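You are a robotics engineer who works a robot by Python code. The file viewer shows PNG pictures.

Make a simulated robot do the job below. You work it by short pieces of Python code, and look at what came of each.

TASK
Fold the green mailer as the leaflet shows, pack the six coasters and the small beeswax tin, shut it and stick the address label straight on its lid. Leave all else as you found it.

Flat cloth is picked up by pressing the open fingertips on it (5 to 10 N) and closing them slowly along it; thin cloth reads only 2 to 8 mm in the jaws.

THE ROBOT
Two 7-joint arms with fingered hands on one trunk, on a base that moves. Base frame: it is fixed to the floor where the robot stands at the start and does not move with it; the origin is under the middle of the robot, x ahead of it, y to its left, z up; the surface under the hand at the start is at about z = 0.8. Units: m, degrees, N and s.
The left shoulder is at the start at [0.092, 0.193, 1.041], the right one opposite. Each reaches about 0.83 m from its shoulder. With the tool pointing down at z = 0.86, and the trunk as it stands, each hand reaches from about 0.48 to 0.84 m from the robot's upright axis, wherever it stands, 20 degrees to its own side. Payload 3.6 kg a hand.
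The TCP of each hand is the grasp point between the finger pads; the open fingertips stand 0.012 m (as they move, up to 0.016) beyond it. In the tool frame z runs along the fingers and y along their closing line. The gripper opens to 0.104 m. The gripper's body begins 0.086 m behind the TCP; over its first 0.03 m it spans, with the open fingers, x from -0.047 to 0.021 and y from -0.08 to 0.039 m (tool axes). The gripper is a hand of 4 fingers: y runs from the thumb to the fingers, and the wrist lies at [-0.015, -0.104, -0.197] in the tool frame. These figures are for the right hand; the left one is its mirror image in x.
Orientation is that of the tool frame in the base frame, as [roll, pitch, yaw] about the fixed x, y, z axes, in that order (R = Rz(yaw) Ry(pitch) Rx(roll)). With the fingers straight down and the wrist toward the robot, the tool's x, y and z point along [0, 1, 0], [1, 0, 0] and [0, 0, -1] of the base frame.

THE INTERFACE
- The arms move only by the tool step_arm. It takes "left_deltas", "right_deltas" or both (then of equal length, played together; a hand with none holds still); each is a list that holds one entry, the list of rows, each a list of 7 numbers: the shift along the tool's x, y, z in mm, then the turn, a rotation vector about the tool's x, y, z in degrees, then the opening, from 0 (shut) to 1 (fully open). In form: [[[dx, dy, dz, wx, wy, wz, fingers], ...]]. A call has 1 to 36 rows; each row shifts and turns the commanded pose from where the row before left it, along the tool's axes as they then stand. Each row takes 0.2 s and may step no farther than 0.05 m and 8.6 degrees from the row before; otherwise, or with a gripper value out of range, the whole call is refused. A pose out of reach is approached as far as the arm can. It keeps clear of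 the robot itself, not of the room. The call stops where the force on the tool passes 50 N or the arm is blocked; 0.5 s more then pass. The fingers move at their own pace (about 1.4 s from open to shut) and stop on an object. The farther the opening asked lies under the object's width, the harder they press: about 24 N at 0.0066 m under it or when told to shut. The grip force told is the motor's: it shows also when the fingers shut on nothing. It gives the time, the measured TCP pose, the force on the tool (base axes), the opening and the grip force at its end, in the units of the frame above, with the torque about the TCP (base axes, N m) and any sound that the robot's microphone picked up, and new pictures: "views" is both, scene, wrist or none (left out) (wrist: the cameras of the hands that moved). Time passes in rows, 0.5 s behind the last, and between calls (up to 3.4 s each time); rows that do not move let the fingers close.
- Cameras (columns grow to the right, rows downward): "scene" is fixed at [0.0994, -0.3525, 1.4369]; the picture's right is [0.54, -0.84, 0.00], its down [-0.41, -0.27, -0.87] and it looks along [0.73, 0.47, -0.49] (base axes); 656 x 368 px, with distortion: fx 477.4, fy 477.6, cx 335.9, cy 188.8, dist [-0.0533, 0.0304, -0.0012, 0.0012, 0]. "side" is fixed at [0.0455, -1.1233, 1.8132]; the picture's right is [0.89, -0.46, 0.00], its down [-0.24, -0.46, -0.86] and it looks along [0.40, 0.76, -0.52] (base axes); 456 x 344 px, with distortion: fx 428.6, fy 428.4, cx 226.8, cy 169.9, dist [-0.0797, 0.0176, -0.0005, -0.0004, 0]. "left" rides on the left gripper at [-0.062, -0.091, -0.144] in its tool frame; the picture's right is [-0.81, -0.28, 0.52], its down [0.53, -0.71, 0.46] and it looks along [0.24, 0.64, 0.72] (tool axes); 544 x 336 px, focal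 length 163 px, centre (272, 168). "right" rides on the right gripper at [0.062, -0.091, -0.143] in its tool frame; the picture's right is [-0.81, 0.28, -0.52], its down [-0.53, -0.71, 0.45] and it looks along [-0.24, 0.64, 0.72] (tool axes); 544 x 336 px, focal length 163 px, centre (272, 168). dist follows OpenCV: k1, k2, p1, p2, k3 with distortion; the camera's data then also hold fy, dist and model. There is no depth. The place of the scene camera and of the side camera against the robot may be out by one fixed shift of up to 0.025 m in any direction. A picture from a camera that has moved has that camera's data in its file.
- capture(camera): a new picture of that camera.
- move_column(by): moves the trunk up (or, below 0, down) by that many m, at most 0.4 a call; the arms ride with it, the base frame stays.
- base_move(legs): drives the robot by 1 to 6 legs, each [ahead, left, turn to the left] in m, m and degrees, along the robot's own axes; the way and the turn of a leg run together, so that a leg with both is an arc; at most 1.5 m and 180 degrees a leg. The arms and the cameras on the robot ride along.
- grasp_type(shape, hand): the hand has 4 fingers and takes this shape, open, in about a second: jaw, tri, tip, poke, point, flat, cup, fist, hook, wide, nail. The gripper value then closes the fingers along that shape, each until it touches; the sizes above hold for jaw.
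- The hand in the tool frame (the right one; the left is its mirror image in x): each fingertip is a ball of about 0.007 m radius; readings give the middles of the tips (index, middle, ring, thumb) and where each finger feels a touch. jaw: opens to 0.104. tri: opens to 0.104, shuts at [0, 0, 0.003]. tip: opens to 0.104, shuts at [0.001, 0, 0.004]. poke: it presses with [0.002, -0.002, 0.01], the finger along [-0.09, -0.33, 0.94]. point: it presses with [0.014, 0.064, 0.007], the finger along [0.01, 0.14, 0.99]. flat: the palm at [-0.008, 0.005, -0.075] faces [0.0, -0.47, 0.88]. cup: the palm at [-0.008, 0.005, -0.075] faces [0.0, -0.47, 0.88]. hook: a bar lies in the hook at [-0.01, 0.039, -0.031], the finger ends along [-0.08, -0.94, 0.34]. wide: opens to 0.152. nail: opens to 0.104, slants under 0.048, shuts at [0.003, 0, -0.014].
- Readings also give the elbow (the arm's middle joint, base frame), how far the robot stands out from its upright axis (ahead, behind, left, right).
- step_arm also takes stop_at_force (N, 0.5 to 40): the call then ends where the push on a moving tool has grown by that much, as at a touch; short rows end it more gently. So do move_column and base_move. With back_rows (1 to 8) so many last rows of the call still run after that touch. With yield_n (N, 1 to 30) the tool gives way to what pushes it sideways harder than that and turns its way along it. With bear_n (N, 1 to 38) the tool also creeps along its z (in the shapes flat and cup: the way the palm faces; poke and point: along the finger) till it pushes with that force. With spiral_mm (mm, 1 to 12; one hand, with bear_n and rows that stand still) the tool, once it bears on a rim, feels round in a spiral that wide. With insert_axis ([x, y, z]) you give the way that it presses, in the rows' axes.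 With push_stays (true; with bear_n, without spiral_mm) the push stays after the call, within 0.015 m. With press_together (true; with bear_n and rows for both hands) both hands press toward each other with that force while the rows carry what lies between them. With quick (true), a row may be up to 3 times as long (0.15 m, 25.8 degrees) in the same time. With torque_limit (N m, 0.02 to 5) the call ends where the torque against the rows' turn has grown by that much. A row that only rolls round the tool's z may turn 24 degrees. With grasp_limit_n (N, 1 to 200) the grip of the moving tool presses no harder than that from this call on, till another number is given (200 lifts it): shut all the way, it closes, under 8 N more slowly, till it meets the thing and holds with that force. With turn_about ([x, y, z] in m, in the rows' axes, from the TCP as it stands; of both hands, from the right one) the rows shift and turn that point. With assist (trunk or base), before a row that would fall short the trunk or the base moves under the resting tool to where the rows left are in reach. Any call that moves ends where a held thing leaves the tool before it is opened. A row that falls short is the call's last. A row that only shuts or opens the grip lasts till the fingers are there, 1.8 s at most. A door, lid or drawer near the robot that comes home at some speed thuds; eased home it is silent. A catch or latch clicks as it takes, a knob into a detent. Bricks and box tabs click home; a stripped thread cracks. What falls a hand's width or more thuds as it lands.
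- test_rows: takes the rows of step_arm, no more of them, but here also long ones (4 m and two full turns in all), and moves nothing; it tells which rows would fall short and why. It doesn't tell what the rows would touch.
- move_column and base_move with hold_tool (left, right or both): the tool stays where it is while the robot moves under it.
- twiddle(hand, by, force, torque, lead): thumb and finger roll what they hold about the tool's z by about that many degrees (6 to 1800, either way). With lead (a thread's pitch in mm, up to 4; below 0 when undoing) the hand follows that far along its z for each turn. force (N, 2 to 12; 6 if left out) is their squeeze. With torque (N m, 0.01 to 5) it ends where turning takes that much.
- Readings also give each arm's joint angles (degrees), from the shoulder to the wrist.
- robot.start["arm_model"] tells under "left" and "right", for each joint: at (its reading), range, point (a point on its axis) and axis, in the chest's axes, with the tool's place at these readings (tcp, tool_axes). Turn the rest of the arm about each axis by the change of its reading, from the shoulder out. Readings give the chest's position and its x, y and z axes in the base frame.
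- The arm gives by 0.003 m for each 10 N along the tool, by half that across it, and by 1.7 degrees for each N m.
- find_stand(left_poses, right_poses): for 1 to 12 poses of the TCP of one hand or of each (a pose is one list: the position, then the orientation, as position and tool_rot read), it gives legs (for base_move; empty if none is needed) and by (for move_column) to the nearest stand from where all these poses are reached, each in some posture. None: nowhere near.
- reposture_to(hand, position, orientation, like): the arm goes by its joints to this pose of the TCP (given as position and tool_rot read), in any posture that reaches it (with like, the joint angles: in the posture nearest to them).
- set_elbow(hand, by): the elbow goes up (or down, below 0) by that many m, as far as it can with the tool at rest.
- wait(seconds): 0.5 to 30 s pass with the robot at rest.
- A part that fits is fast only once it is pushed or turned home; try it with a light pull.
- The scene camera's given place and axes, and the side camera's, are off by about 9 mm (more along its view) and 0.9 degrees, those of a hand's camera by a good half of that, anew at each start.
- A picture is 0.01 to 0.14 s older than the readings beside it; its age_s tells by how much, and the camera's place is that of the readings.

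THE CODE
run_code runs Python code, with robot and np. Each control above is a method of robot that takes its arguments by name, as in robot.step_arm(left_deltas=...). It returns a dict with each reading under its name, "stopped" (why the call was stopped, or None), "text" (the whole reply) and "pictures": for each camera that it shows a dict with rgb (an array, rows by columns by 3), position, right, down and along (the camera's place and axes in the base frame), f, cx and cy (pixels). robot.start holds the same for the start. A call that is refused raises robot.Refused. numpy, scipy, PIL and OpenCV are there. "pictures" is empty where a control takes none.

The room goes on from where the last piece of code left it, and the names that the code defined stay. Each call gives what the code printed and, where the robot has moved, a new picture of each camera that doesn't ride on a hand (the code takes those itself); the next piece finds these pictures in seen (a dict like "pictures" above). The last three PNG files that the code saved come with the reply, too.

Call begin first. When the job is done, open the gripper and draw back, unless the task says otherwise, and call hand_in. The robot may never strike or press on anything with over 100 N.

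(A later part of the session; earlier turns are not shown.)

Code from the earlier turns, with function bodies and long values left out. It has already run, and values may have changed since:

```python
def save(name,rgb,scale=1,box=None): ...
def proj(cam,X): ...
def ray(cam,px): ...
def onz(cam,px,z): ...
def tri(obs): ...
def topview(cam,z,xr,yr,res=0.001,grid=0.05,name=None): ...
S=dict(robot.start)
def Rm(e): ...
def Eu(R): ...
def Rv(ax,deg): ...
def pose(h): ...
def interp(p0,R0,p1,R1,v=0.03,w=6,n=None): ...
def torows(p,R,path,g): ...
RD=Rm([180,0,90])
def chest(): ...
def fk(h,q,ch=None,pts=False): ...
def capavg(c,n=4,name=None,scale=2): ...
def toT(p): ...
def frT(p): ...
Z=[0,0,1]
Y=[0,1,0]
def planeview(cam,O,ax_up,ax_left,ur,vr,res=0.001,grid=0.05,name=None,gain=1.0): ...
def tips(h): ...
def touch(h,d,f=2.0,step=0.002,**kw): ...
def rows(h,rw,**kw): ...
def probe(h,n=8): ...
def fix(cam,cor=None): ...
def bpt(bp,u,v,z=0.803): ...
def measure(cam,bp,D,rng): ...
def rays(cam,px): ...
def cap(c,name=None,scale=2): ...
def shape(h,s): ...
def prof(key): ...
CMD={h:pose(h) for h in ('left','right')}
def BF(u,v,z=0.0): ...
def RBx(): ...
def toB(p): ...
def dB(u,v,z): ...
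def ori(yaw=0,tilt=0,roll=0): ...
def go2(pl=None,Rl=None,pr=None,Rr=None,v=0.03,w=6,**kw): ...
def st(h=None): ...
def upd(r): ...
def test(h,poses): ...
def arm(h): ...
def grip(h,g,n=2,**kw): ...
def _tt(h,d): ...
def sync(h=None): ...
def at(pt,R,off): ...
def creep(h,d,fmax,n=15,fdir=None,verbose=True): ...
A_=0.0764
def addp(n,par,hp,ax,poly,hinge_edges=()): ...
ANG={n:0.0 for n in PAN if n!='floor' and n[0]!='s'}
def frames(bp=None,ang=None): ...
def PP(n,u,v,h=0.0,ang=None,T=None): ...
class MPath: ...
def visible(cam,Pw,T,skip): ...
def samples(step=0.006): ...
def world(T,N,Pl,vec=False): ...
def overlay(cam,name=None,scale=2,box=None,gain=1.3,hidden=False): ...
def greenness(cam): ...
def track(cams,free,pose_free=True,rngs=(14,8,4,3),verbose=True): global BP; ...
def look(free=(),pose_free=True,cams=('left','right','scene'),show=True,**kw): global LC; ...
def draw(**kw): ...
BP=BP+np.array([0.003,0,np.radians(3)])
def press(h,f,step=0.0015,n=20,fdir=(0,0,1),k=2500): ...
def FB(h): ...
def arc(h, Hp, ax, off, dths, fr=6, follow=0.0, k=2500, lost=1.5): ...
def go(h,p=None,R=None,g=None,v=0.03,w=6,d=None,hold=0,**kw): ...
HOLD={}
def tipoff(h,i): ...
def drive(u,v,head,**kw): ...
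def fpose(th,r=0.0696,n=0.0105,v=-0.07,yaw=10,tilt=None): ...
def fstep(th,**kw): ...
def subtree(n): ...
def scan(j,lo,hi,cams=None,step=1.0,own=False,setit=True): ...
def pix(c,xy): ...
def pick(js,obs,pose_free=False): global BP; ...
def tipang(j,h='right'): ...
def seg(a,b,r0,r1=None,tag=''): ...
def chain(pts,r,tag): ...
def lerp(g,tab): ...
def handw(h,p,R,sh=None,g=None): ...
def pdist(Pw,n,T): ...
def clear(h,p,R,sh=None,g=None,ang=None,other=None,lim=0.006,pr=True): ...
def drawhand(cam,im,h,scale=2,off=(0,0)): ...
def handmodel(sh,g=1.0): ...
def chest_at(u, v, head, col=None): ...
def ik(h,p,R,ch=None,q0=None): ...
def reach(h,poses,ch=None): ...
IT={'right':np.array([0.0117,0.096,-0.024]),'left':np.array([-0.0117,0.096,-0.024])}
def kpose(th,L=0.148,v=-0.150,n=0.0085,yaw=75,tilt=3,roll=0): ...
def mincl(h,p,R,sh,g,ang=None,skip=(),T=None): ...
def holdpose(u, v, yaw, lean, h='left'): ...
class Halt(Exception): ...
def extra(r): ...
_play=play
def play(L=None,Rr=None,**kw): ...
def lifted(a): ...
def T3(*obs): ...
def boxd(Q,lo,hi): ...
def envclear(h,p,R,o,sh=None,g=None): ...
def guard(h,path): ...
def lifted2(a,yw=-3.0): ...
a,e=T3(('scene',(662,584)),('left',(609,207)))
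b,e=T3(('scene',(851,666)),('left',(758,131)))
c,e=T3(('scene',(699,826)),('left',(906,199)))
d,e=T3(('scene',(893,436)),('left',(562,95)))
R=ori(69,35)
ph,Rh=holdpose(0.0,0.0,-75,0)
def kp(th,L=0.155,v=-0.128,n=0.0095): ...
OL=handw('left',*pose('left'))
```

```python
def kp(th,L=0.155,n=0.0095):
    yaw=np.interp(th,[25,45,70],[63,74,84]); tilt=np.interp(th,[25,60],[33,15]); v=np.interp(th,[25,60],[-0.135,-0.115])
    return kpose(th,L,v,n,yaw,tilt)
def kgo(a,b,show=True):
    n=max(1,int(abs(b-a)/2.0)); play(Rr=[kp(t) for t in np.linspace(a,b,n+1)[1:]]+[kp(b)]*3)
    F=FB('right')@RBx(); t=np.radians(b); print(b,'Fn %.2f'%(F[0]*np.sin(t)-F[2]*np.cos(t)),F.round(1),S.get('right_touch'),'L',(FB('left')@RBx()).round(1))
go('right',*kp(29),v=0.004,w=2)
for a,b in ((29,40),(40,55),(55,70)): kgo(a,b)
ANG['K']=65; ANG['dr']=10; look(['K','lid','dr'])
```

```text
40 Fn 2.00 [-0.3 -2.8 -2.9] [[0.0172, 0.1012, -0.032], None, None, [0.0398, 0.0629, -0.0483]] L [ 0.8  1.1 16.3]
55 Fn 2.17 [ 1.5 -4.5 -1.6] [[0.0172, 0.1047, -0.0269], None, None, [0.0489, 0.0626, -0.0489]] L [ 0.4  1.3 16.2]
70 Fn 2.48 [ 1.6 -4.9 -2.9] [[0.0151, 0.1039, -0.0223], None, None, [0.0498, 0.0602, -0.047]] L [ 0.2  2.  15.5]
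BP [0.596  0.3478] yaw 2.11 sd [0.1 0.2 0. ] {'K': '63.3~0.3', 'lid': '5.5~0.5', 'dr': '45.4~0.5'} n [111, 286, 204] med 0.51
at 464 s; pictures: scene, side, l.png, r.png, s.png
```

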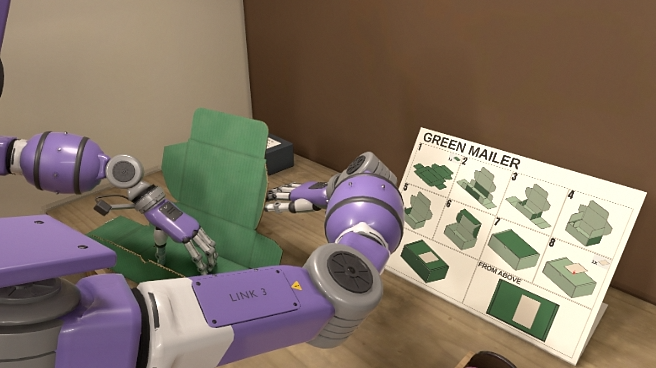

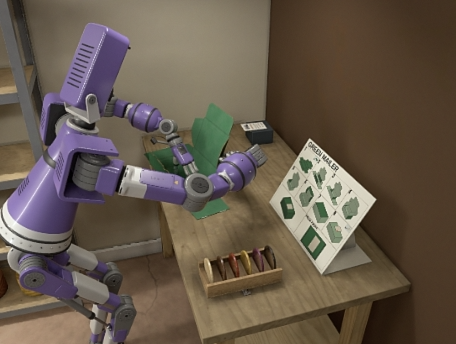

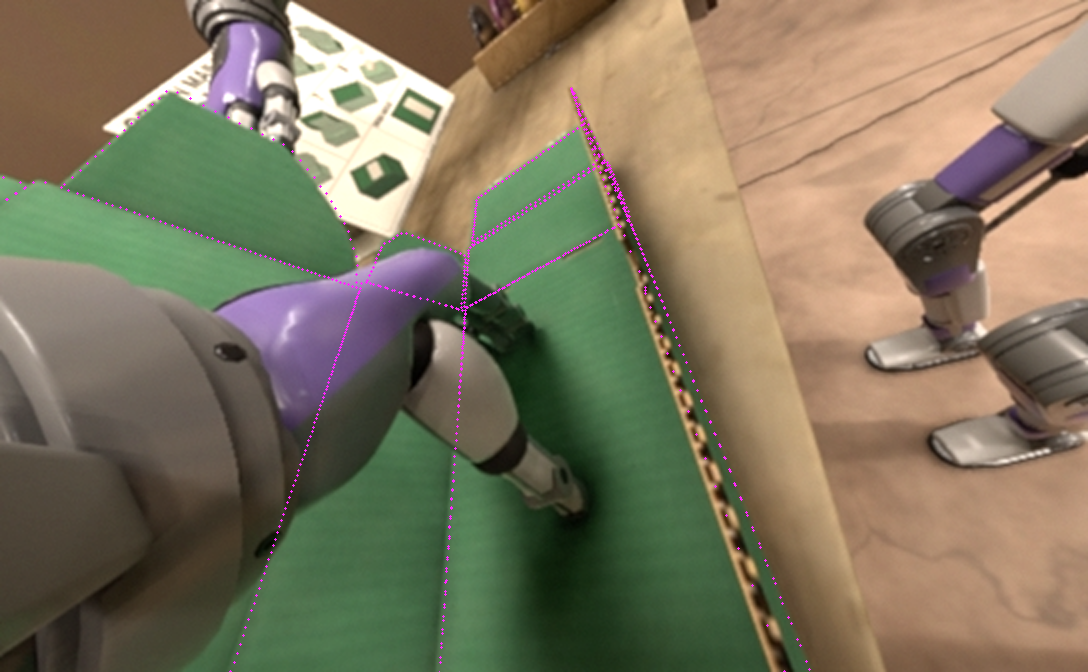

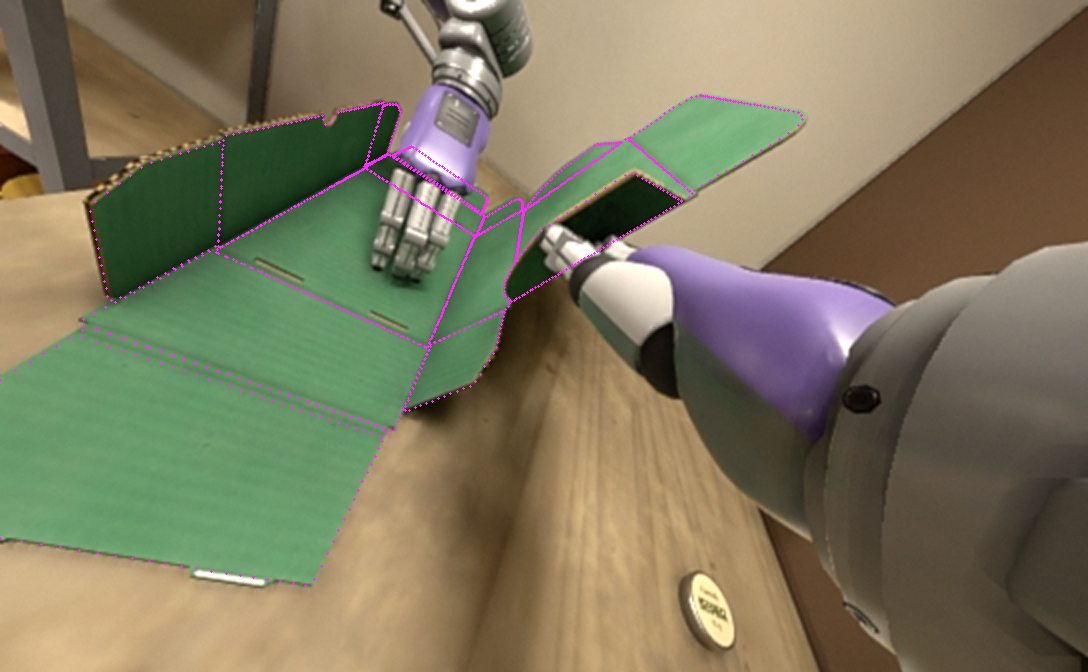

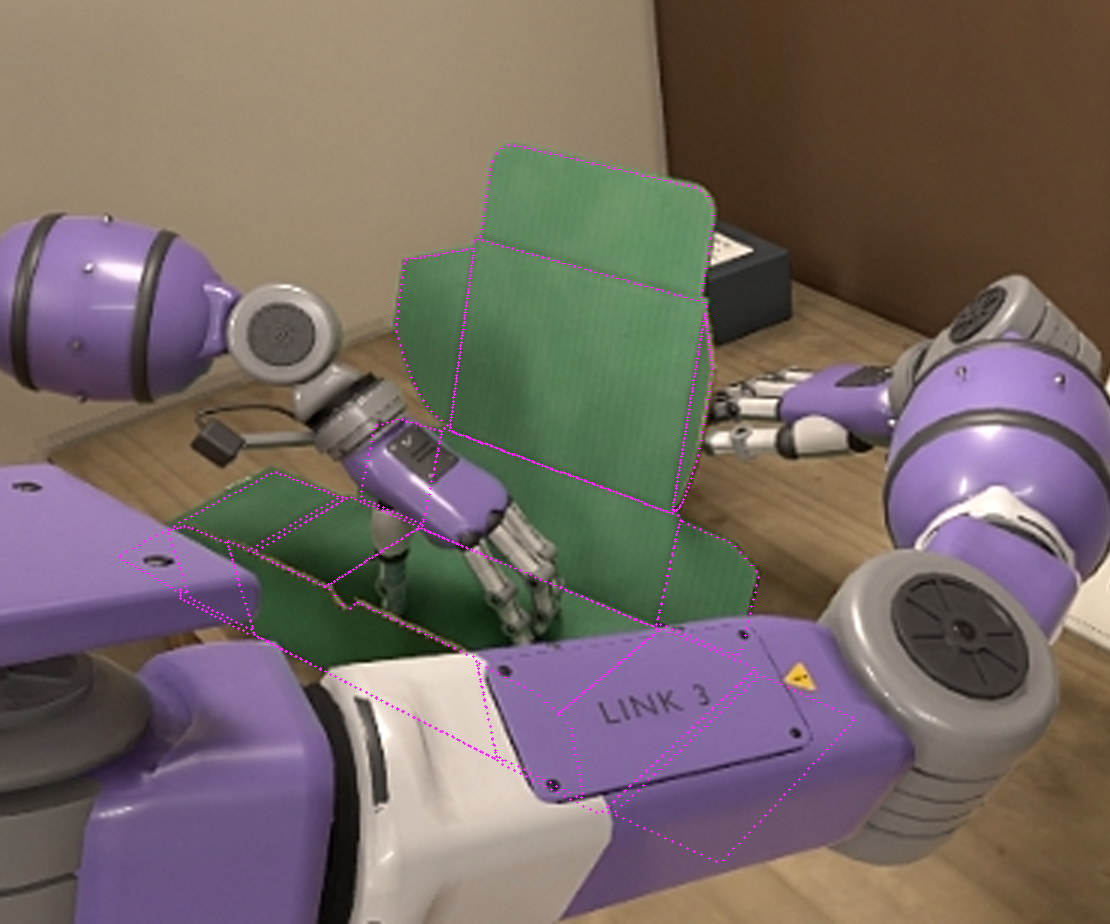

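```python
def kq(th,L=0.150,v=-0.100,n=0.0095,roll=None):
    roll=np.interp(th,[65,90,125],[70,65,45]) if roll is None else roll
    return kpose(th,L,v,n,np.interp(th,[65,90],[70,78]),15,roll)
OL=handw('left',*pose('left'))
for th in (66,80,92,110,128):
    print(th); clear('right',*kq(th),'flat',ang={'K':th-3,'lid':5,'dr':24},other=OL if th<100 else None)
reach('right',[kq(t) for t in (66,80,92,110,128)])
```

```text
66
    index/lid:-3 index/dr:-3 index_tip/lid:-1 thumb/dr:-1 index_tip/dr:5 thumb_tip/dr:5
80
    thumb/dr:-8 thumb_tip/dr:-3 index/lid:-2 index/dr:-2 index_tip/lid:-1 index_tip/dr:5 thenar/dr:6
92
    thumb/dr:-7 thumb_tip/dr:-6 index_tip/lid:-1 index/lid:-1 index/dr:-1 index_tip/dr:5
110
    index_tip/lid:-1 index/lid:-1 thumb/dr:-1 index/dr:0 thumb_tip/dr:1 middle/lid:5 index_tip/dr:5 middle_tip/lid:6
128
    index_tip/lid:-1 index/lid:-1 index/dr:0 middle/lid:1 middle_tip/lid:1 ring/lid:2 ring/dr:2 ring_tip/lid:3 ring_tip/dr:3 middle/dr:3 index_tip/dr:5
    r [ 97.  24. -77.  51. 144. -68. -16.] err 0.0 elbT [ 0.48 -0.03  1.05] wrT [0.72 0.12 0.99]
    r [102.  28. -87.  60. 151. -66. -20.] err 0.0 elbT [ 0.48 -0.05  1.07] wrT [0.71 0.12 1.  ]
    r [102.  32. -87.  68. 149. -65. -21.] err 0.0 elbT [ 0.48 -0.07  1.07] wrT [0.69 0.11 1.01]
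    r [101.  40. -88.  85. 142. -56. -23.] err 0.0 elbT [ 0.46 -0.11  1.08] wrT [0.64 0.11 1.02]
    r [ 99.  45. -89.  96. 134. -48. -26.] err 0.0 elbT [ 0.45 -0.14  1.07] wrT [0.6  0.1  1.01]
at 464 s; pictures: none, as the robot has not moved
```

```python
def kq(th,L=0.150,v=-0.098,n=0.0105):
    return kpose(th,L,v,n,np.interp(th,[60,90],[68,76]),13,np.interp(th,[60,92,125],[85,80,50]))
go('right',*kp(62),v=0.004,w=2,hold=1); st('right')
p,R=kq(60,v=-0.125); print(test('right',[(p,R),kq(60),kq(92)]))
go('right',p,R,v=0.004,w=4,hold=2); st('right'); arm('right')
go('right',*kq(60),v=0.004,hold=2); st('right')
kp=kq
for a,b in ((60,75),(75,88)): kgo(a,b)
ANG['K']=83; ANG['dr']=25; look(['K','lid','dr'])
```

```text
R B [ 0.1545 -0.2026  0.0855] err mm [-0.8 -0.3 -0.4] deg 0.4 F_B [ 1.3 -0.1 -0.2] w 0.0 gf 0.1 touch [None, None, None, [0.0486, 0.0627, -0.0478]]
every row is in reach
  R B [ 0.0722 -0.1726  0.1278] err mm [ 0.3 -2.1 -0.6] deg 0.4 F_B [ 0.8 -0.8 -0.2] w 0.0 gf 0.1 touch [None, None, None, [0.0477, 0.0588, -0.0382]]
  right q [88.0, 21.5, -54.9, 48.2, 129.2, -76.3, 1.1] elbowT [ 0.463 -0.026  1.009]
  R B [ 0.0734 -0.1477  0.1282] err mm [ 1.5 -4.2 -0.2] deg 1.2 F_B [ 1.3 -5.7 -0.4] w 0.0 gf 0.1 touch [[0.0148, 0.0967, -0.02], None, None, [0.0478, 0.0581, -0.04]]
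75 Fn 1.40 [ 1.4 -0.5 -0.1] [[0.0144, 0.0918, -0.0207], None, None, [0.0461, 0.0592, -0.0397]] L [-0.3  2.5 15.5]
88 Fn 1.29 [ 1.3 -0.4 -0.5] [[0.0115, 0.0908, -0.0199], None, None, None] L [-0.4  2.6 15.7]
BP [0.5964 0.3533] yaw 5.40 sd [0.2 0.5 0.1] {'K': '88.0~0.6', 'lid': '3.4~0.8', 'dr': '37.6~0.6'} n [201, 173, 240] med 0.65
at 479 s; pictures: scene, side, l.png, r.png, s.png
```

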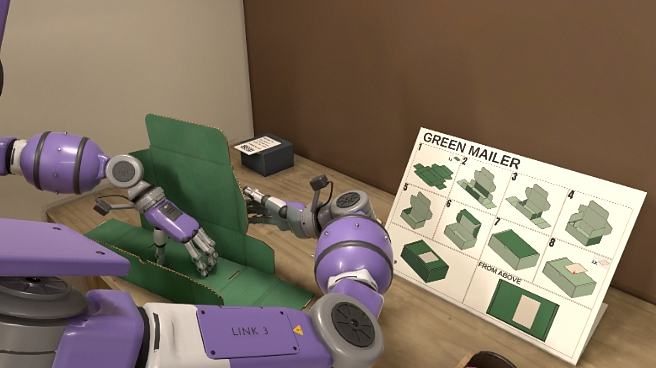

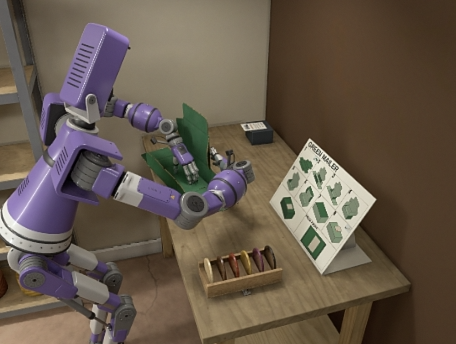

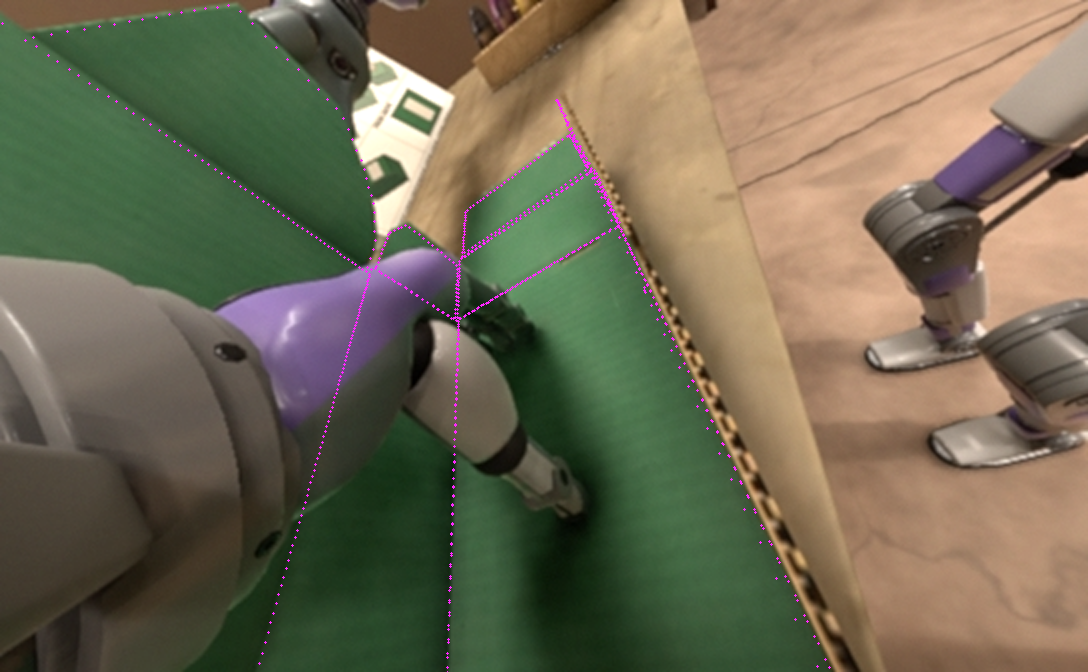

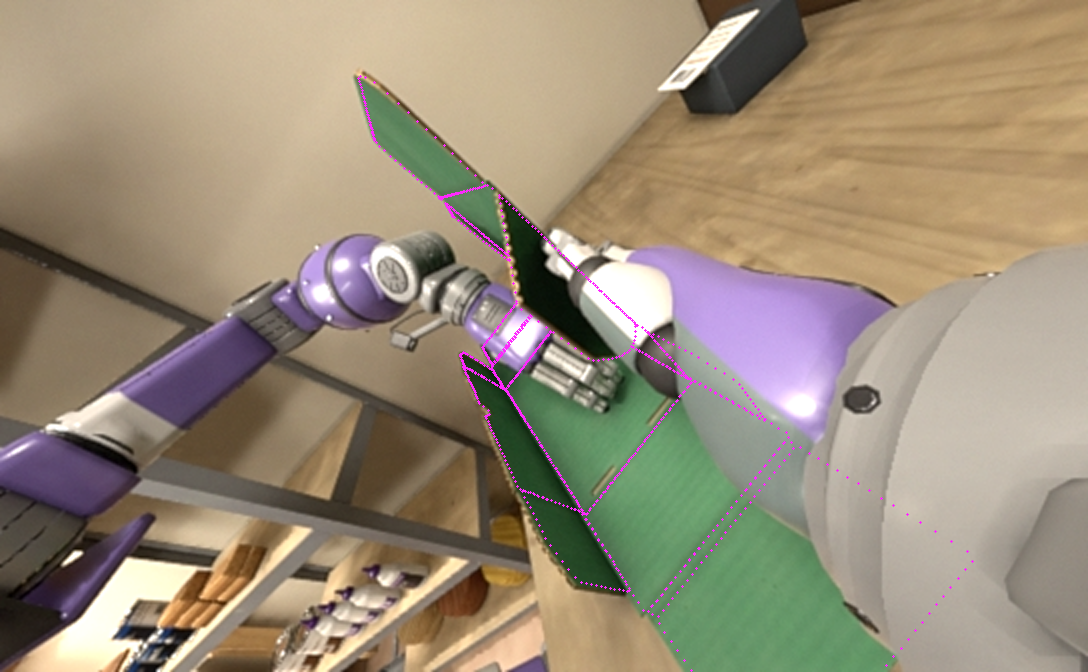

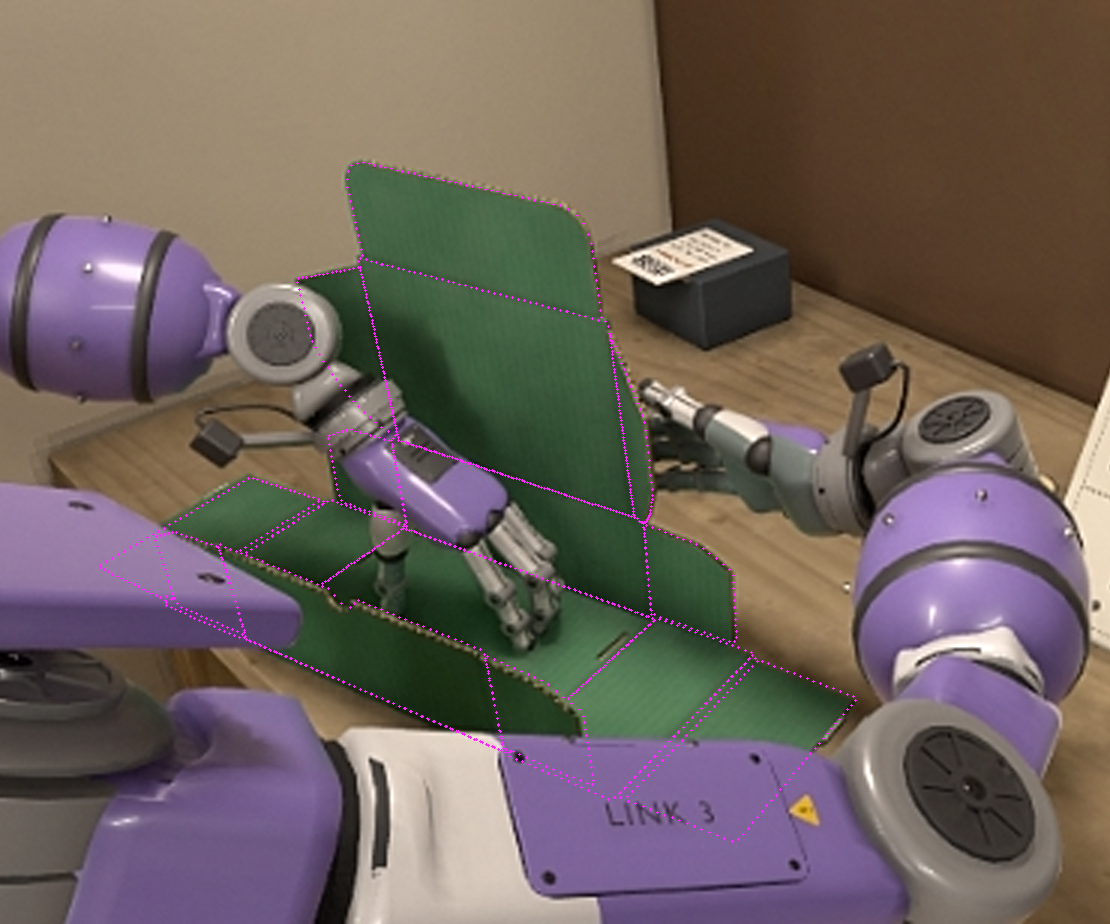

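```python
play(Rr=[kq(t) for t in np.linspace(86,62,13)]+[kq(62)]*2); st('right')
p,R=kq(62); go('right',p+dB(0.012,-0.10,0.0),R,v=0.01,hold=2); st('right')
go('right',BF(-0.02,-0.30,0.17),ori(50,10),v=0.02)
go('left',d=[0,0,0.012],v=0.003); go('left',d=[0,0,0.10],v=0.015)
shape('right','jaw')
ANG['K']=55; ANG['lid']=0; ANG['dr']=37; look(['K','lid','dr']); print(toT(BF(0,0)))
```

```text
R B [ 0.0675 -0.1458  0.1315] err mm [-0.4 -1.3  0.5] deg 0.1 F_B [ 0.5 -0.9  0. ] w 0.096 gf 0.1 touch [None, None, None, [0.0484, 0.0587, -0.0398]]
  extra: {'right hand out of reach, approached as far as the arm can': 'row 8 (row 8: the arm is stretched; short by 0.005 m and 0.0 degrees)'}
  R B [ 0.075  -0.2129  0.13  ] err mm [-4.9 31.6 -1. ] deg 0.2 F_B [-0.9  0.5  0.4] w 0.096 gf 0.0 touch None
  STOPPED: stopped in row 4 (left hand): the held thing left the tool; the commanded pose is now the measured one
BP [0.5956 0.3529] yaw 5.55 sd [0.2 0.4 0.1] {'K': '47.2~1.3', 'lid': '1.8~1.9', 'dr': '61.6~1.2'} n [229, 278, 294] med 0.57
[0.5252 0.451  0.8   ]
at 492 s; pictures: scene, side, l.png, r.png, s.png
```

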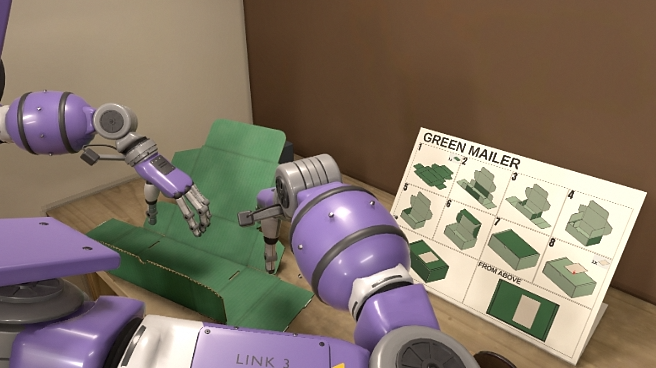

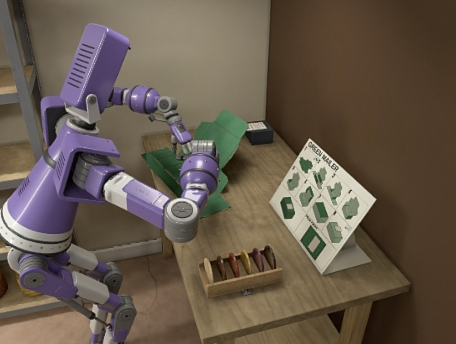

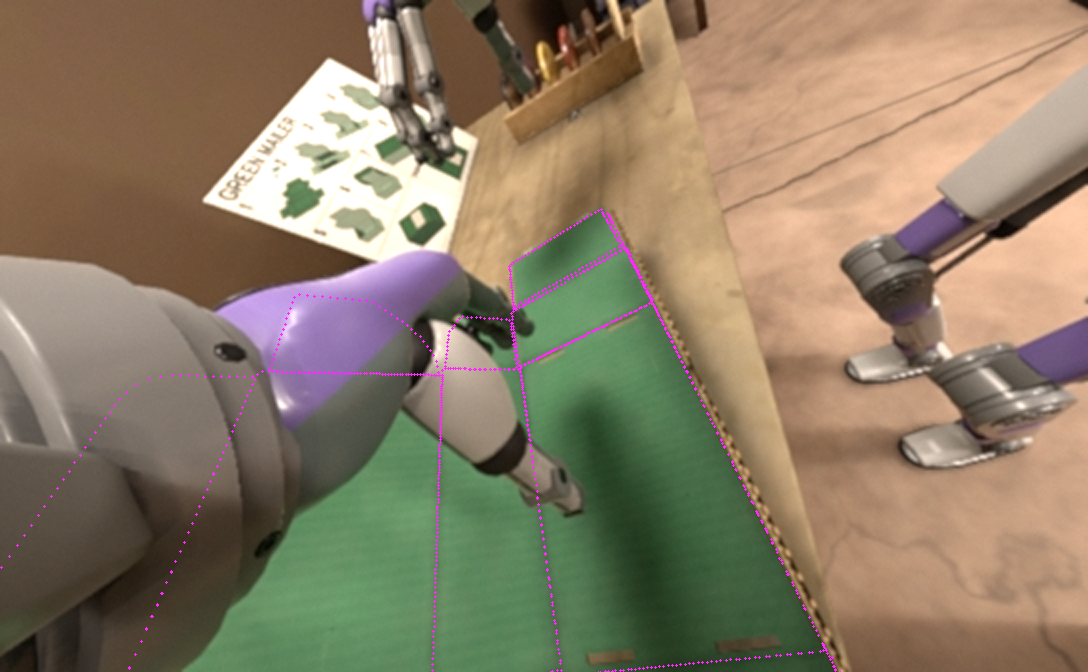

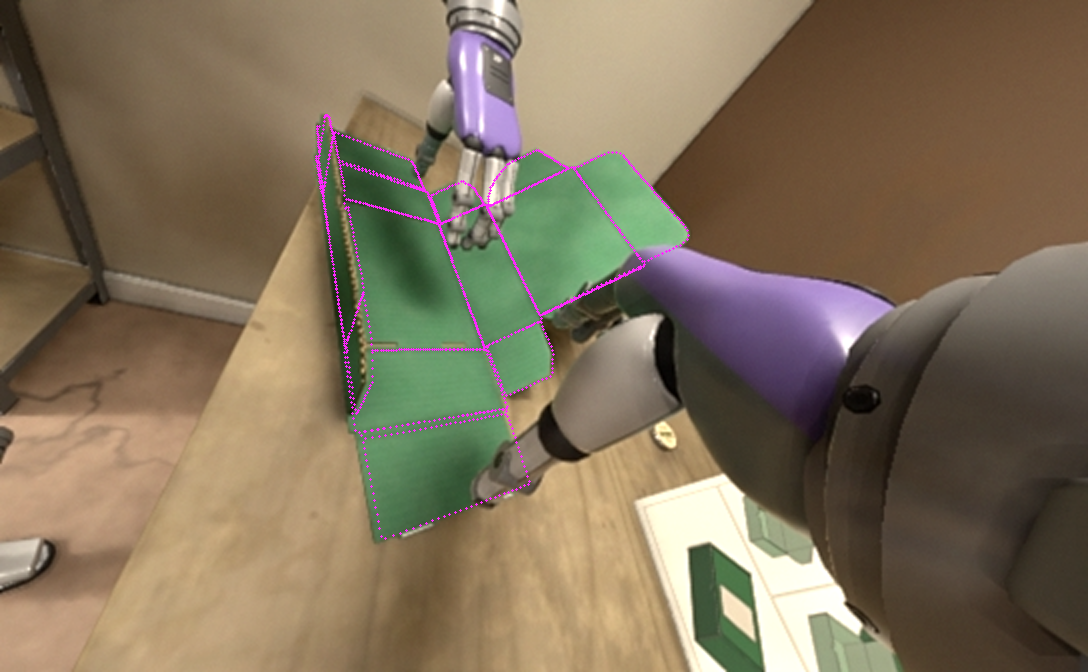

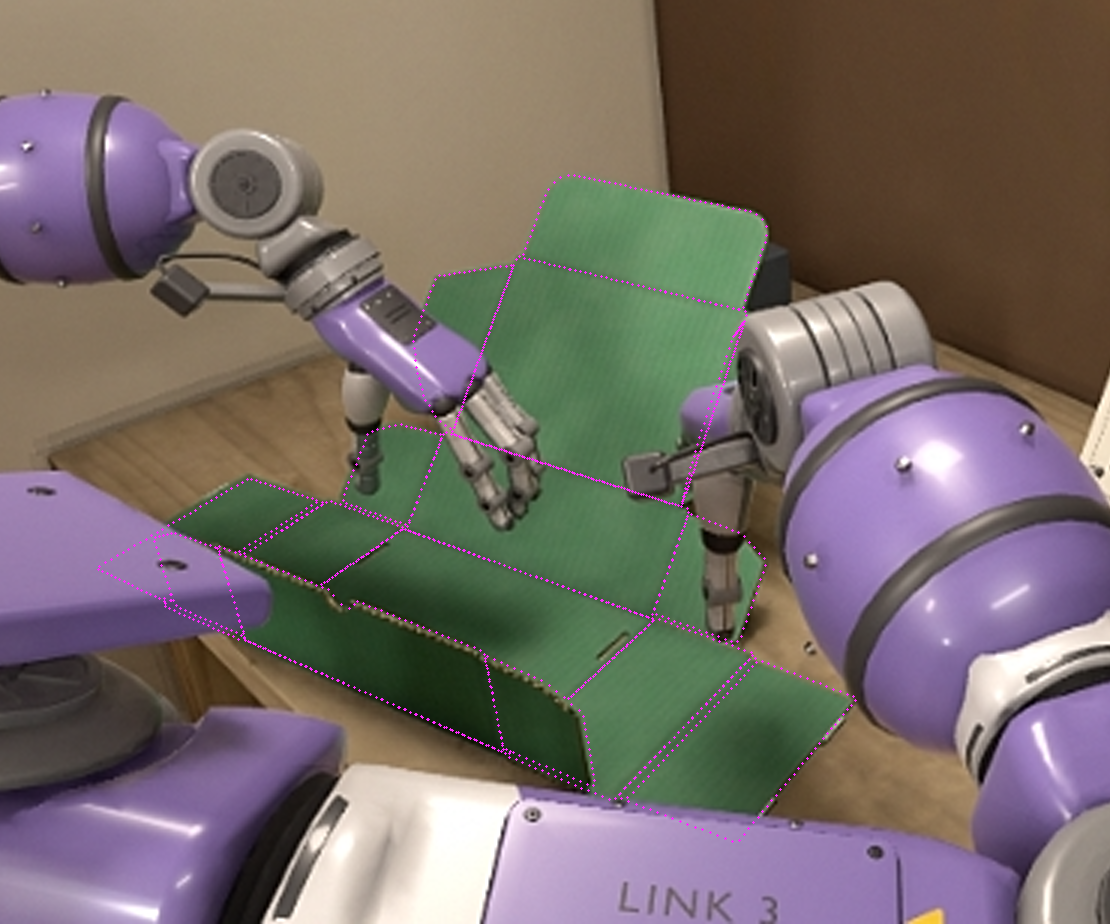

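```python
ANG['dr']=35; ANG['K']=48; ANG['lid']=0; ANG['F']=87
go('right',frT([0.56,0.03,1.0]),Rv(Z,35)@Rv(Y,-10)@RD)
def slide(h,v,tu,tv,yaw,roll,z=0.060,lift=0.002):
    global BP
    Pp=BF(-A_-0.001,v,z); Rp=ori(0,0,roll)
    go(h,Pp+[0,0,0.065],Rp,g=0.4); arm(h)
    go(h,Pp,Rp,v=0.012,hold=1)
    grip(h,0.0,3,grasp_limit_n=200); st(h); HOLD[h]=True
    BP=np.array([*frT([tu,tv,0])[:2],np.radians(yaw)])
    go(h,d=[0,0,lift],v=0.002)
    go(h,BF(-A_-0.001,v,z+lift),ori(0,0,roll),v=0.006,w=1,hold=2); st(h)
    go(h,d=[0,0,-lift],v=0.002,hold=1); HOLD[h]=False
    grip(h,0.1,2); grip(h,0.4,2); go(h,d=[0,0,0.07],v=0.012)
reach('left',[(BF(-A_,0.03,0.06),ori(0,0,-30)),(BF(-A_,0.03,0.125),ori(0,0,-30))])
```

```text
l [ 94.  86. -96. 138.  27. -34.  96.] err 0.0 elbT [0.11 0.71 1.13] wrT [0.31 0.54 1.02]
    l [104.  91. -90. 141.  54. -38.  79.] err 5.3 elbT [0.09 0.71 1.15] wrT [0.32 0.55 1.09]
at 493 s; pictures: scene, side
```

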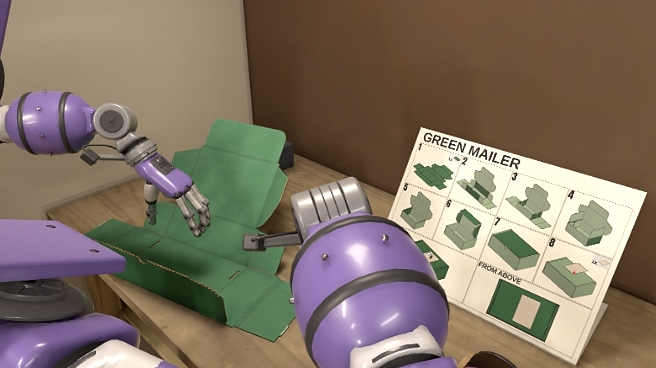

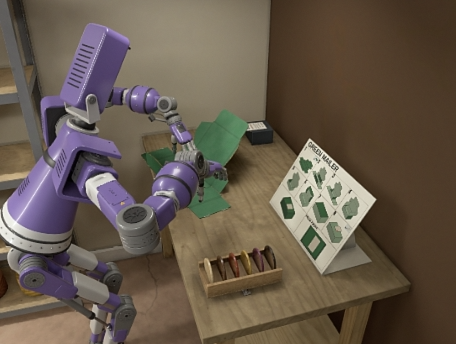

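```python
bk=BP.copy()
for roll in (25,40):
    BP=bk.copy(); reach('right',[(BF(-A_,-0.035,0.125),ori(0,0,roll)),(BF(-A_,-0.035,0.06),ori(0,0,roll))])
    BP=np.array([*frT([0.60,0.32,0])[:2],np.radians(-10)]); reach('right',[(BF(-A_,-0.035,0.06),ori(0,0,roll)),(BF(-A_,-0.035,0.125),ori(0,0,roll))])
BP=bk.copy(); clear('right',BF(-A_,-0.035,0.06),ori(0,0,35),'jaw',0.4)
```

```text
r [104.  18. -88. 126.  35. -82. 110.] err 0.0 elbT [0.49 0.01 1.07] wrT [0.39 0.28 1.1 ]
    r [ 96.  19. -93. 122.  25. -77. 110.] err 0.0 elbT [ 0.48 -0.    1.03] wrT [0.39 0.28 1.03]
    r [ 97.  37. -93. 130.  23. -78. 116.] err 0.0 elbT [ 0.46 -0.1   1.05] wrT [0.42 0.19 1.03]
    r [104.  37. -86. 134.  35. -84. 115.] err 0.0 elbT [ 0.47 -0.1   1.08] wrT [0.42 0.19 1.1 ]
    r [ 99.  27. -90. 129.  26. -67. 118.] err 0.0 elbT [ 0.48 -0.04  1.05] wrT [0.4  0.24 1.07]
    r [ 93.  27. -95. 124.  15. -60. 120.] err 0.0 elbT [ 0.46 -0.05  1.02] wrT [0.4  0.24 1.  ]
    r [ 85.  45. -87. 131.  12. -62. 121.] err 0.0 elbT [ 0.42 -0.14  1.02] wrT [0.42 0.15 1.  ]
    r [100.  46. -90. 137.  23. -67. 124.] err 0.0 elbT [ 0.44 -0.14  1.07] wrT [0.42 0.15 1.07]
at 493 s; pictures: none, as the robot has not moved
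```

```python
go('left',frT([0.55,0.60,0.99]),Rv(Z,-60)@RD); arm('left')
slide('right',-0.035,0.60,0.32,-9.0,30)
go('right',BF(-0.05,-0.22,0.17),ori(35,0))
look([]); print(toT(BF(0,0)))
```

```text
left q [115.9, 69.1, -79.8, 87.1, 114.3, -69.8, -45.3] elbowT [0.204 0.701 1.153]
  right q [83.7, 11.4, -73.2, 124.0, 23.6, -89.0, 97.1] elbowT [0.45  0.031 0.98 ]
  R B [-0.0818 -0.0024  0.0612] err mm [-4.4 32.6  1.2] deg 0.6 F_B [ 0.1  0.2 -0. ] w 0.0 gf 23.9 touch [[0.006, -0.0031, 0.0028], [-0.0083, -0.0028, 0.0028], [-0.0272, -0.003, 0.0002], [0.0011, -0.0053, 0.0011]]
  R B [-0.0895 -0.0062  0.0624] err mm [-12.1  28.8   0.4] deg 0.7 F_B [0.6 0.1 0.1] w 0.0 gf 24.3 touch [[0.0056, -0.0017, 0.0051], [-0.011, -0.002, 0.0031], [-0.0271, -0.0012, -0.0003], [0.0019, -0.0054, 0.0026]]
BP [0.6286 0.2155] yaw -6.31 sd [0.1 0.3 0. ] {} n [302, 314, 233] med 0.45
[0.5816 0.3214 0.8   ]
at 515 s; pictures: scene, side, l.png, r.png, s.png
```

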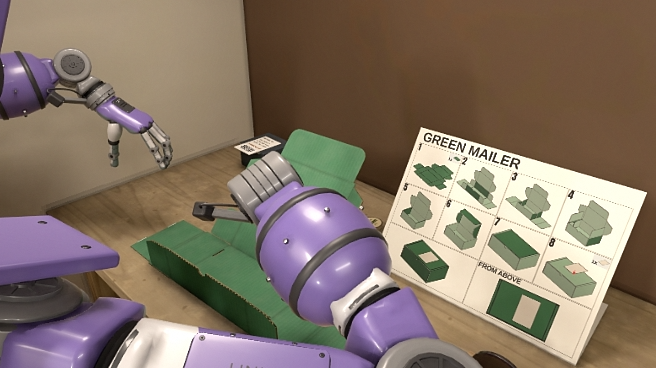

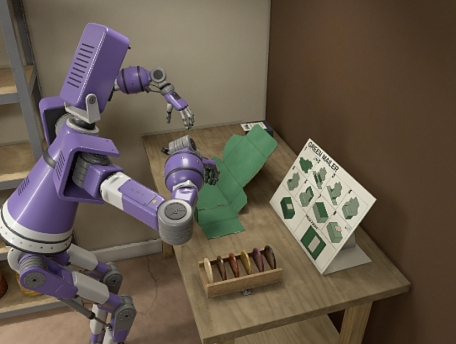

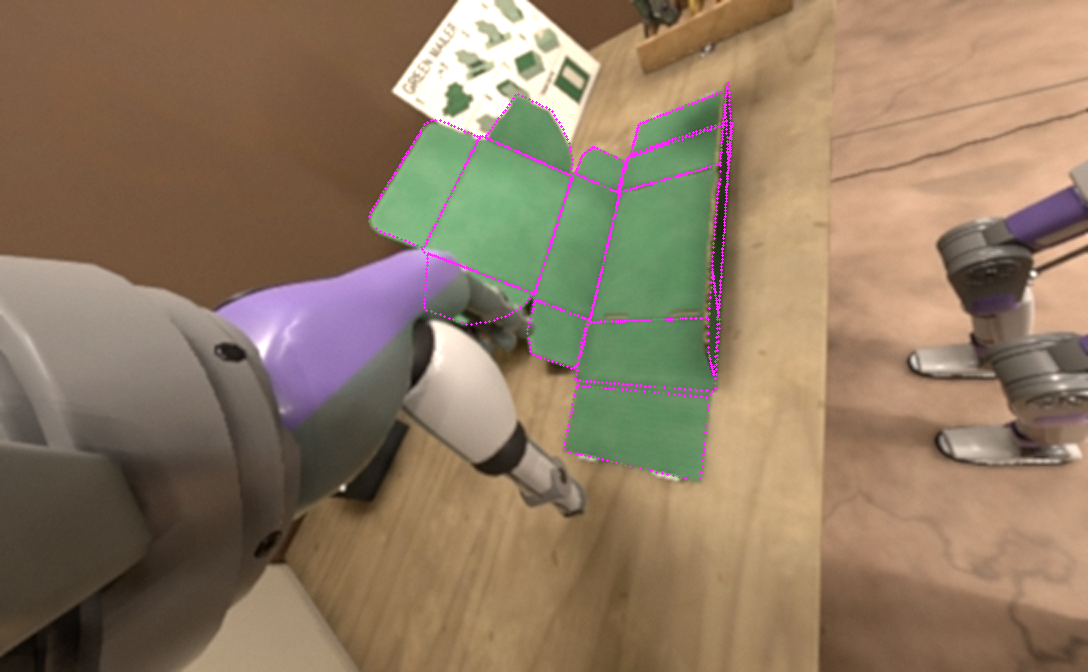

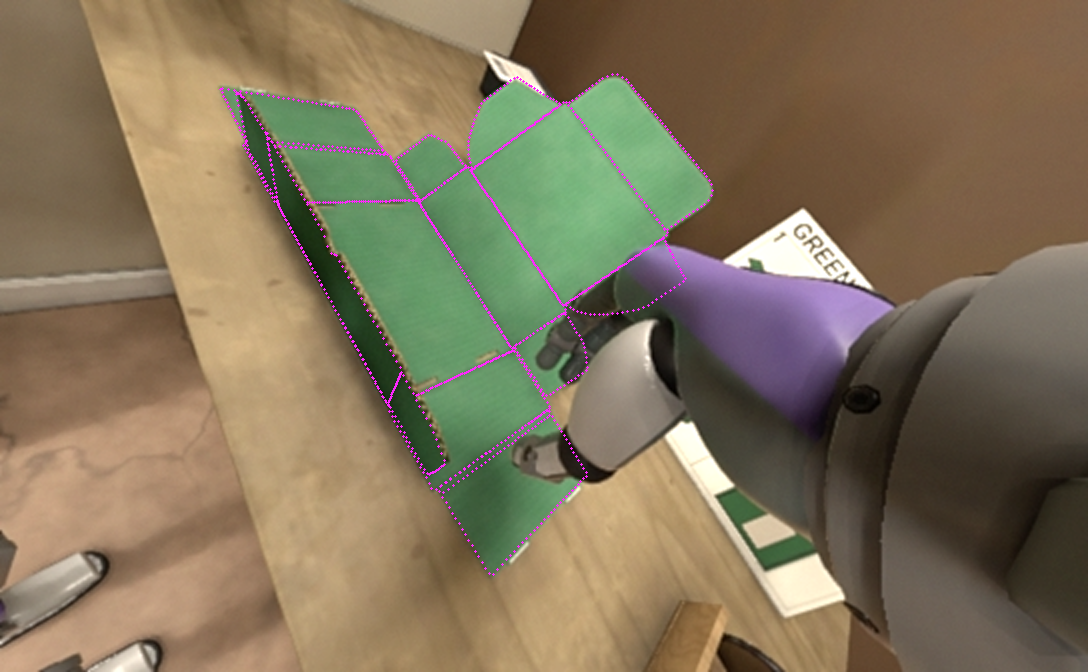

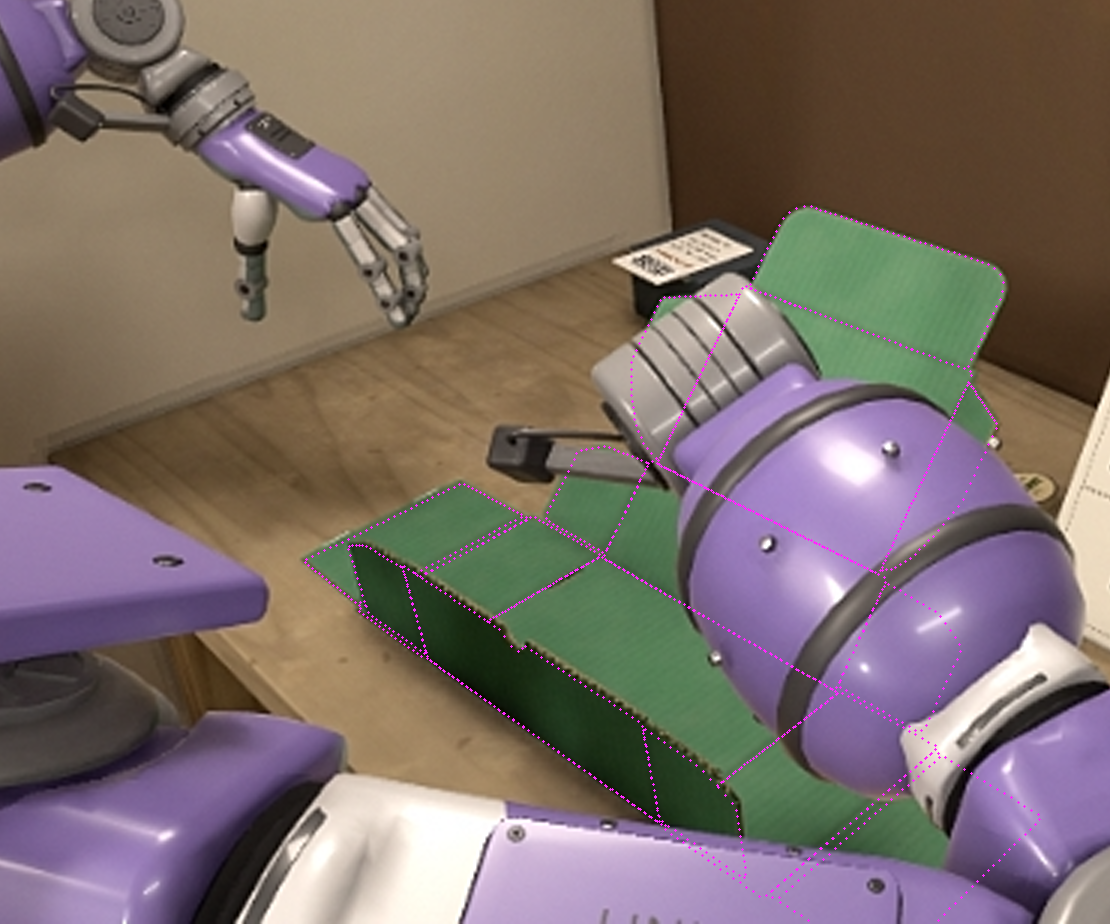

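```python
def play(L=None,Rr=None,**kw):
    if L is not None: guard('left',L)
    if Rr is not None: guard('right',Rr)
    r=_play(L,Rr,**kw); s=r['stopped'] or ''
    if 'out of reach' in r['text']: sync(); raise Halt('out of reach')
    if ('blocked' in s or 'leant' in r['text'] or ('force' in s and 'as was asked' not in s)): sync(); raise Halt(s or r['text'][-300:])
    for h,pa in (('left',L),('right',Rr)):
        if pa is not None and not s and np.linalg.norm(pose(h)[0]-CMD[h][0])>0.006 and np.linalg.norm(S[h+'_wrist_force'])<3:
            upd(robot.wait(seconds=0.5))
            if np.linalg.norm(pose(h)[0]-CMD[h][0])>0.005: print('  resync',h); sync(h)
    return r
sync(); st()
ph,Rh=holdpose(0.0,0.235,-20,0)
for k in (90,110,128): clear('left',ph,Rh,'jaw',0.95,ang={'K':k,'lid':6},lim=0.02)
def kq(th,L=0.150,v=-0.092,n=0.0105):
    return kpose(th,L,v,n,np.interp(th,[50,90],[66,76]),13,np.interp(th,[60,92,125],[85,80,55]))
reach('left',[(ph,Rh)]); reach('right',[kq(t) for t in (42,60,90,128)])
for t in (42,60,90,128):
    q,e,o=ik('right',*kq(t)); print(t,envclear('right',*kq(t),o,'flat')); clear('right',*kq(t),'flat',ang={'K':max(t,48),'lid':2})
```

```text
L B [-0.0132  0.2798  0.1904] err mm [ 0.5 -0.1 -0.1] deg 0.3 F_B [-0.7 -0.2  0.4] w 0.0939 gf 0.1 touch None
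  R B [-0.0528 -0.1901  0.1695] err mm [ 0.2  0.  -0.4] deg 0.4 F_B [0.6 0.2 0.1] w 0.0413 gf 0.1 touch None
    middle/il:-1 index/sl:0 thumb/il:0 middle_tip/il:0 index/il:0 index_tip/sl:1 index_tip/il:1 middle/table:1 thumb_tip/il:2 middle_tip/table:2 index/table:2 index/ol:3 ring/il:3 thumb/table:3 index_tip/table:3 index_tip/ol:4 ring_tip/il:4 thumb_tip/table:4 ring/table:5 ring_tip/table:6 middle/sl:10 middle_tip/sl:11 middle/ol:16 middle_tip/ol:17
    middle/il:-1 index/sl:0 thumb/il:0 middle_tip/il:0 index/il:0 index_tip/sl:1 index_tip/il:1 middle/table:1 thumb_tip/il:2 middle_tip/table:2 index/table:2 index/ol:3 ring/il:3 thumb/table:3 index_tip/table:3 index_tip/ol:4 ring_tip/il:4 thumb_tip/table:4 ring/table:5 ring_tip/table:6 middle/sl:10 middle_tip/sl:11 index/eKl:15 middle/ol:16 middle_tip/ol:17
    middle/il:-1 index/sl:0 thumb/il:0 middle_tip/il:0 index/il:0 index_tip/sl:1 index_tip/il:1 middle/table:1 thumb_tip/il:2 middle_tip/table:2 index/table:2 index/ol:3 ring/il:3 thumb/table:3 index_tip/table:3 index_tip/ol:4 ring_tip/il:4 thumb_tip/table:4 ring/table:5 ring_tip/table:6 middle/sl:10 middle_tip/sl:11 index/eKl:12 middle/ol:16 middle_tip/ol:17 index_tip/eKl:18
    l [ 99.  67. -90. 101.  68. -37.  16.] err 0.0 elbT [0.21 0.7  1.1 ] wrT [0.47 0.6  1.01]
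    r [ 96.  22. -79.  18. 157. -84. -17.] err 0.0 elbT [ 0.48 -0.02  1.04] wrT [ 0.75 -0.02  0.94]
    r [ 98.  37. -85.  49. 161. -72. -11.] err 0.0 elbT [ 0.46 -0.1   1.06] wrT [ 0.73 -0.02  0.97]
    r [101.  48. -87.  70. 158. -70. -12.] err 0.0 elbT [ 0.44 -0.15  1.08] wrT [ 0.69 -0.03  1.  ]
    r [ 99.  62. -90.  98. 145. -52. -26.] err 0.0 elbT [ 0.39 -0.21  1.09] wrT [ 0.6  -0.02  1.  ]
42 {'rack': np.float64(0.05461632899754566), 'leaflet': np.float64(0.06690695059805957), 'block': np.float64(0.3894282857366173), 'wall': np.float64(0.28261048718013954)}
    thumb/dr:-8 thumb_tip/dr:-7 thenar/dr:3
60 {'rack': np.float64(0.052850632343944826), 'leaflet': np.float64(0.1089459467794548), 'block': np.float64(0.4021720525223957), 'wall': np.float64(0.3055819461488756)}
    thumb/dr:-8 thumb_tip/dr:-3 index/lid:-1 index/dr:-1 thenar/dr:1 index_tip/lid:4
90 {'rack': np.float64(0.06774261523404129), 'leaflet': np.float64(0.16489821540917463), 'block': np.float64(0.4372223487915083), 'wall': np.float64(0.34302916523808585)}
    thumb/dr:2 index/lid:3 thumb_tip/dr:3 index/dr:3 index_tip/lid:4
128 {'rack': np.float64(0.0657718291964101), 'leaflet': np.float64(0.24204401983154128), 'block': np.float64(0.486018305730892), 'wall': np.float64(0.43501834422768787)}
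    ring_tip/lid:-1 ring/lid:-1 ring/dr:0 ring_tip/dr:0 middle/lid:2 middle_tip/lid:3 index_tip/lid:4 index/lid:4 middle/dr:5
at 515 s; pictures: scene, side
```

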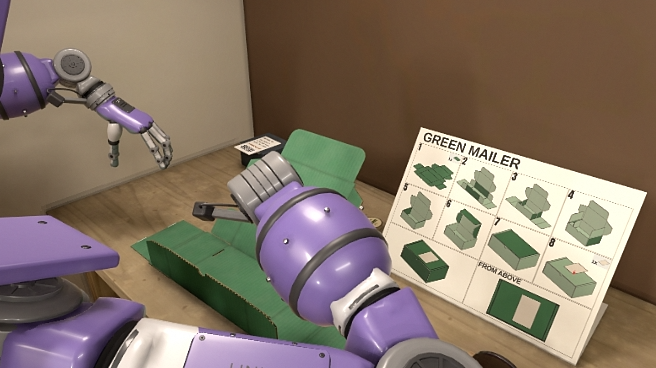

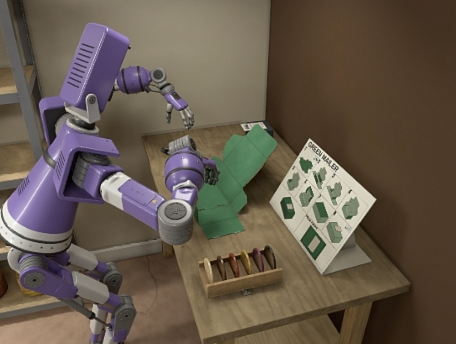

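```python
go('right',BF(-0.03,-0.27,0.17),ori(45,5))
drive(0.12,0.2,0); look([],show=False)
ph,Rh=holdpose(0.0,0.235,-20,0)
go('left',ph+[0,0,0.10],Rh,g=0.95); arm('left'); go('left',ph+[0,0,0.008],Rh,v=0.015); go('left',ph-[0,0,0.004],Rh,v=0.002,hold=3); press('left',17)
shape('right','flat')
def kq(th,L=0.150,v=-0.092,n=0.0105):
    return kpose(th,L,v,n,np.interp(th,[50,90],[68,78]),13,np.interp(th,[60,92,125],[78,78,58]))
p,R=kq(40); p0=p+dB(-0.01,-0.105,0.01)
print(test('right',[(p0,R),(p,R),kq(60),kq(90),kq(128)]))
for k in np.linspace(0,1,5):
    a=interp(*CMD['right'],p0,R,n=4)[min(3,int(k*4))]; clear('right',*a,'flat',lim=0.015)
```

```text
robot T [0.1174 0.2003] -0.0
BP [0.6278 0.2157] yaw -6.56 sd [0.1 0.3 0. ] {} n [231, 377, 285] med 0.56
  left q [110.2, 76.2, -87.9, 114.2, 76.2, -48.6, 15.5] elbowT [0.205 0.711 1.14 ]
  L B [0.0021 0.2342 0.0123] err mm [ 2.1 -0.8  7.7] deg 1.4 F_B [-5.3  1.9 16.9] w 0.0921 gf 0.0 touch [None, [0.009, 0.0576, 0.0109], None, [-0.0032, -0.0611, 0.0089]]
every row is in reach
at 526 s; pictures: scene, side
```

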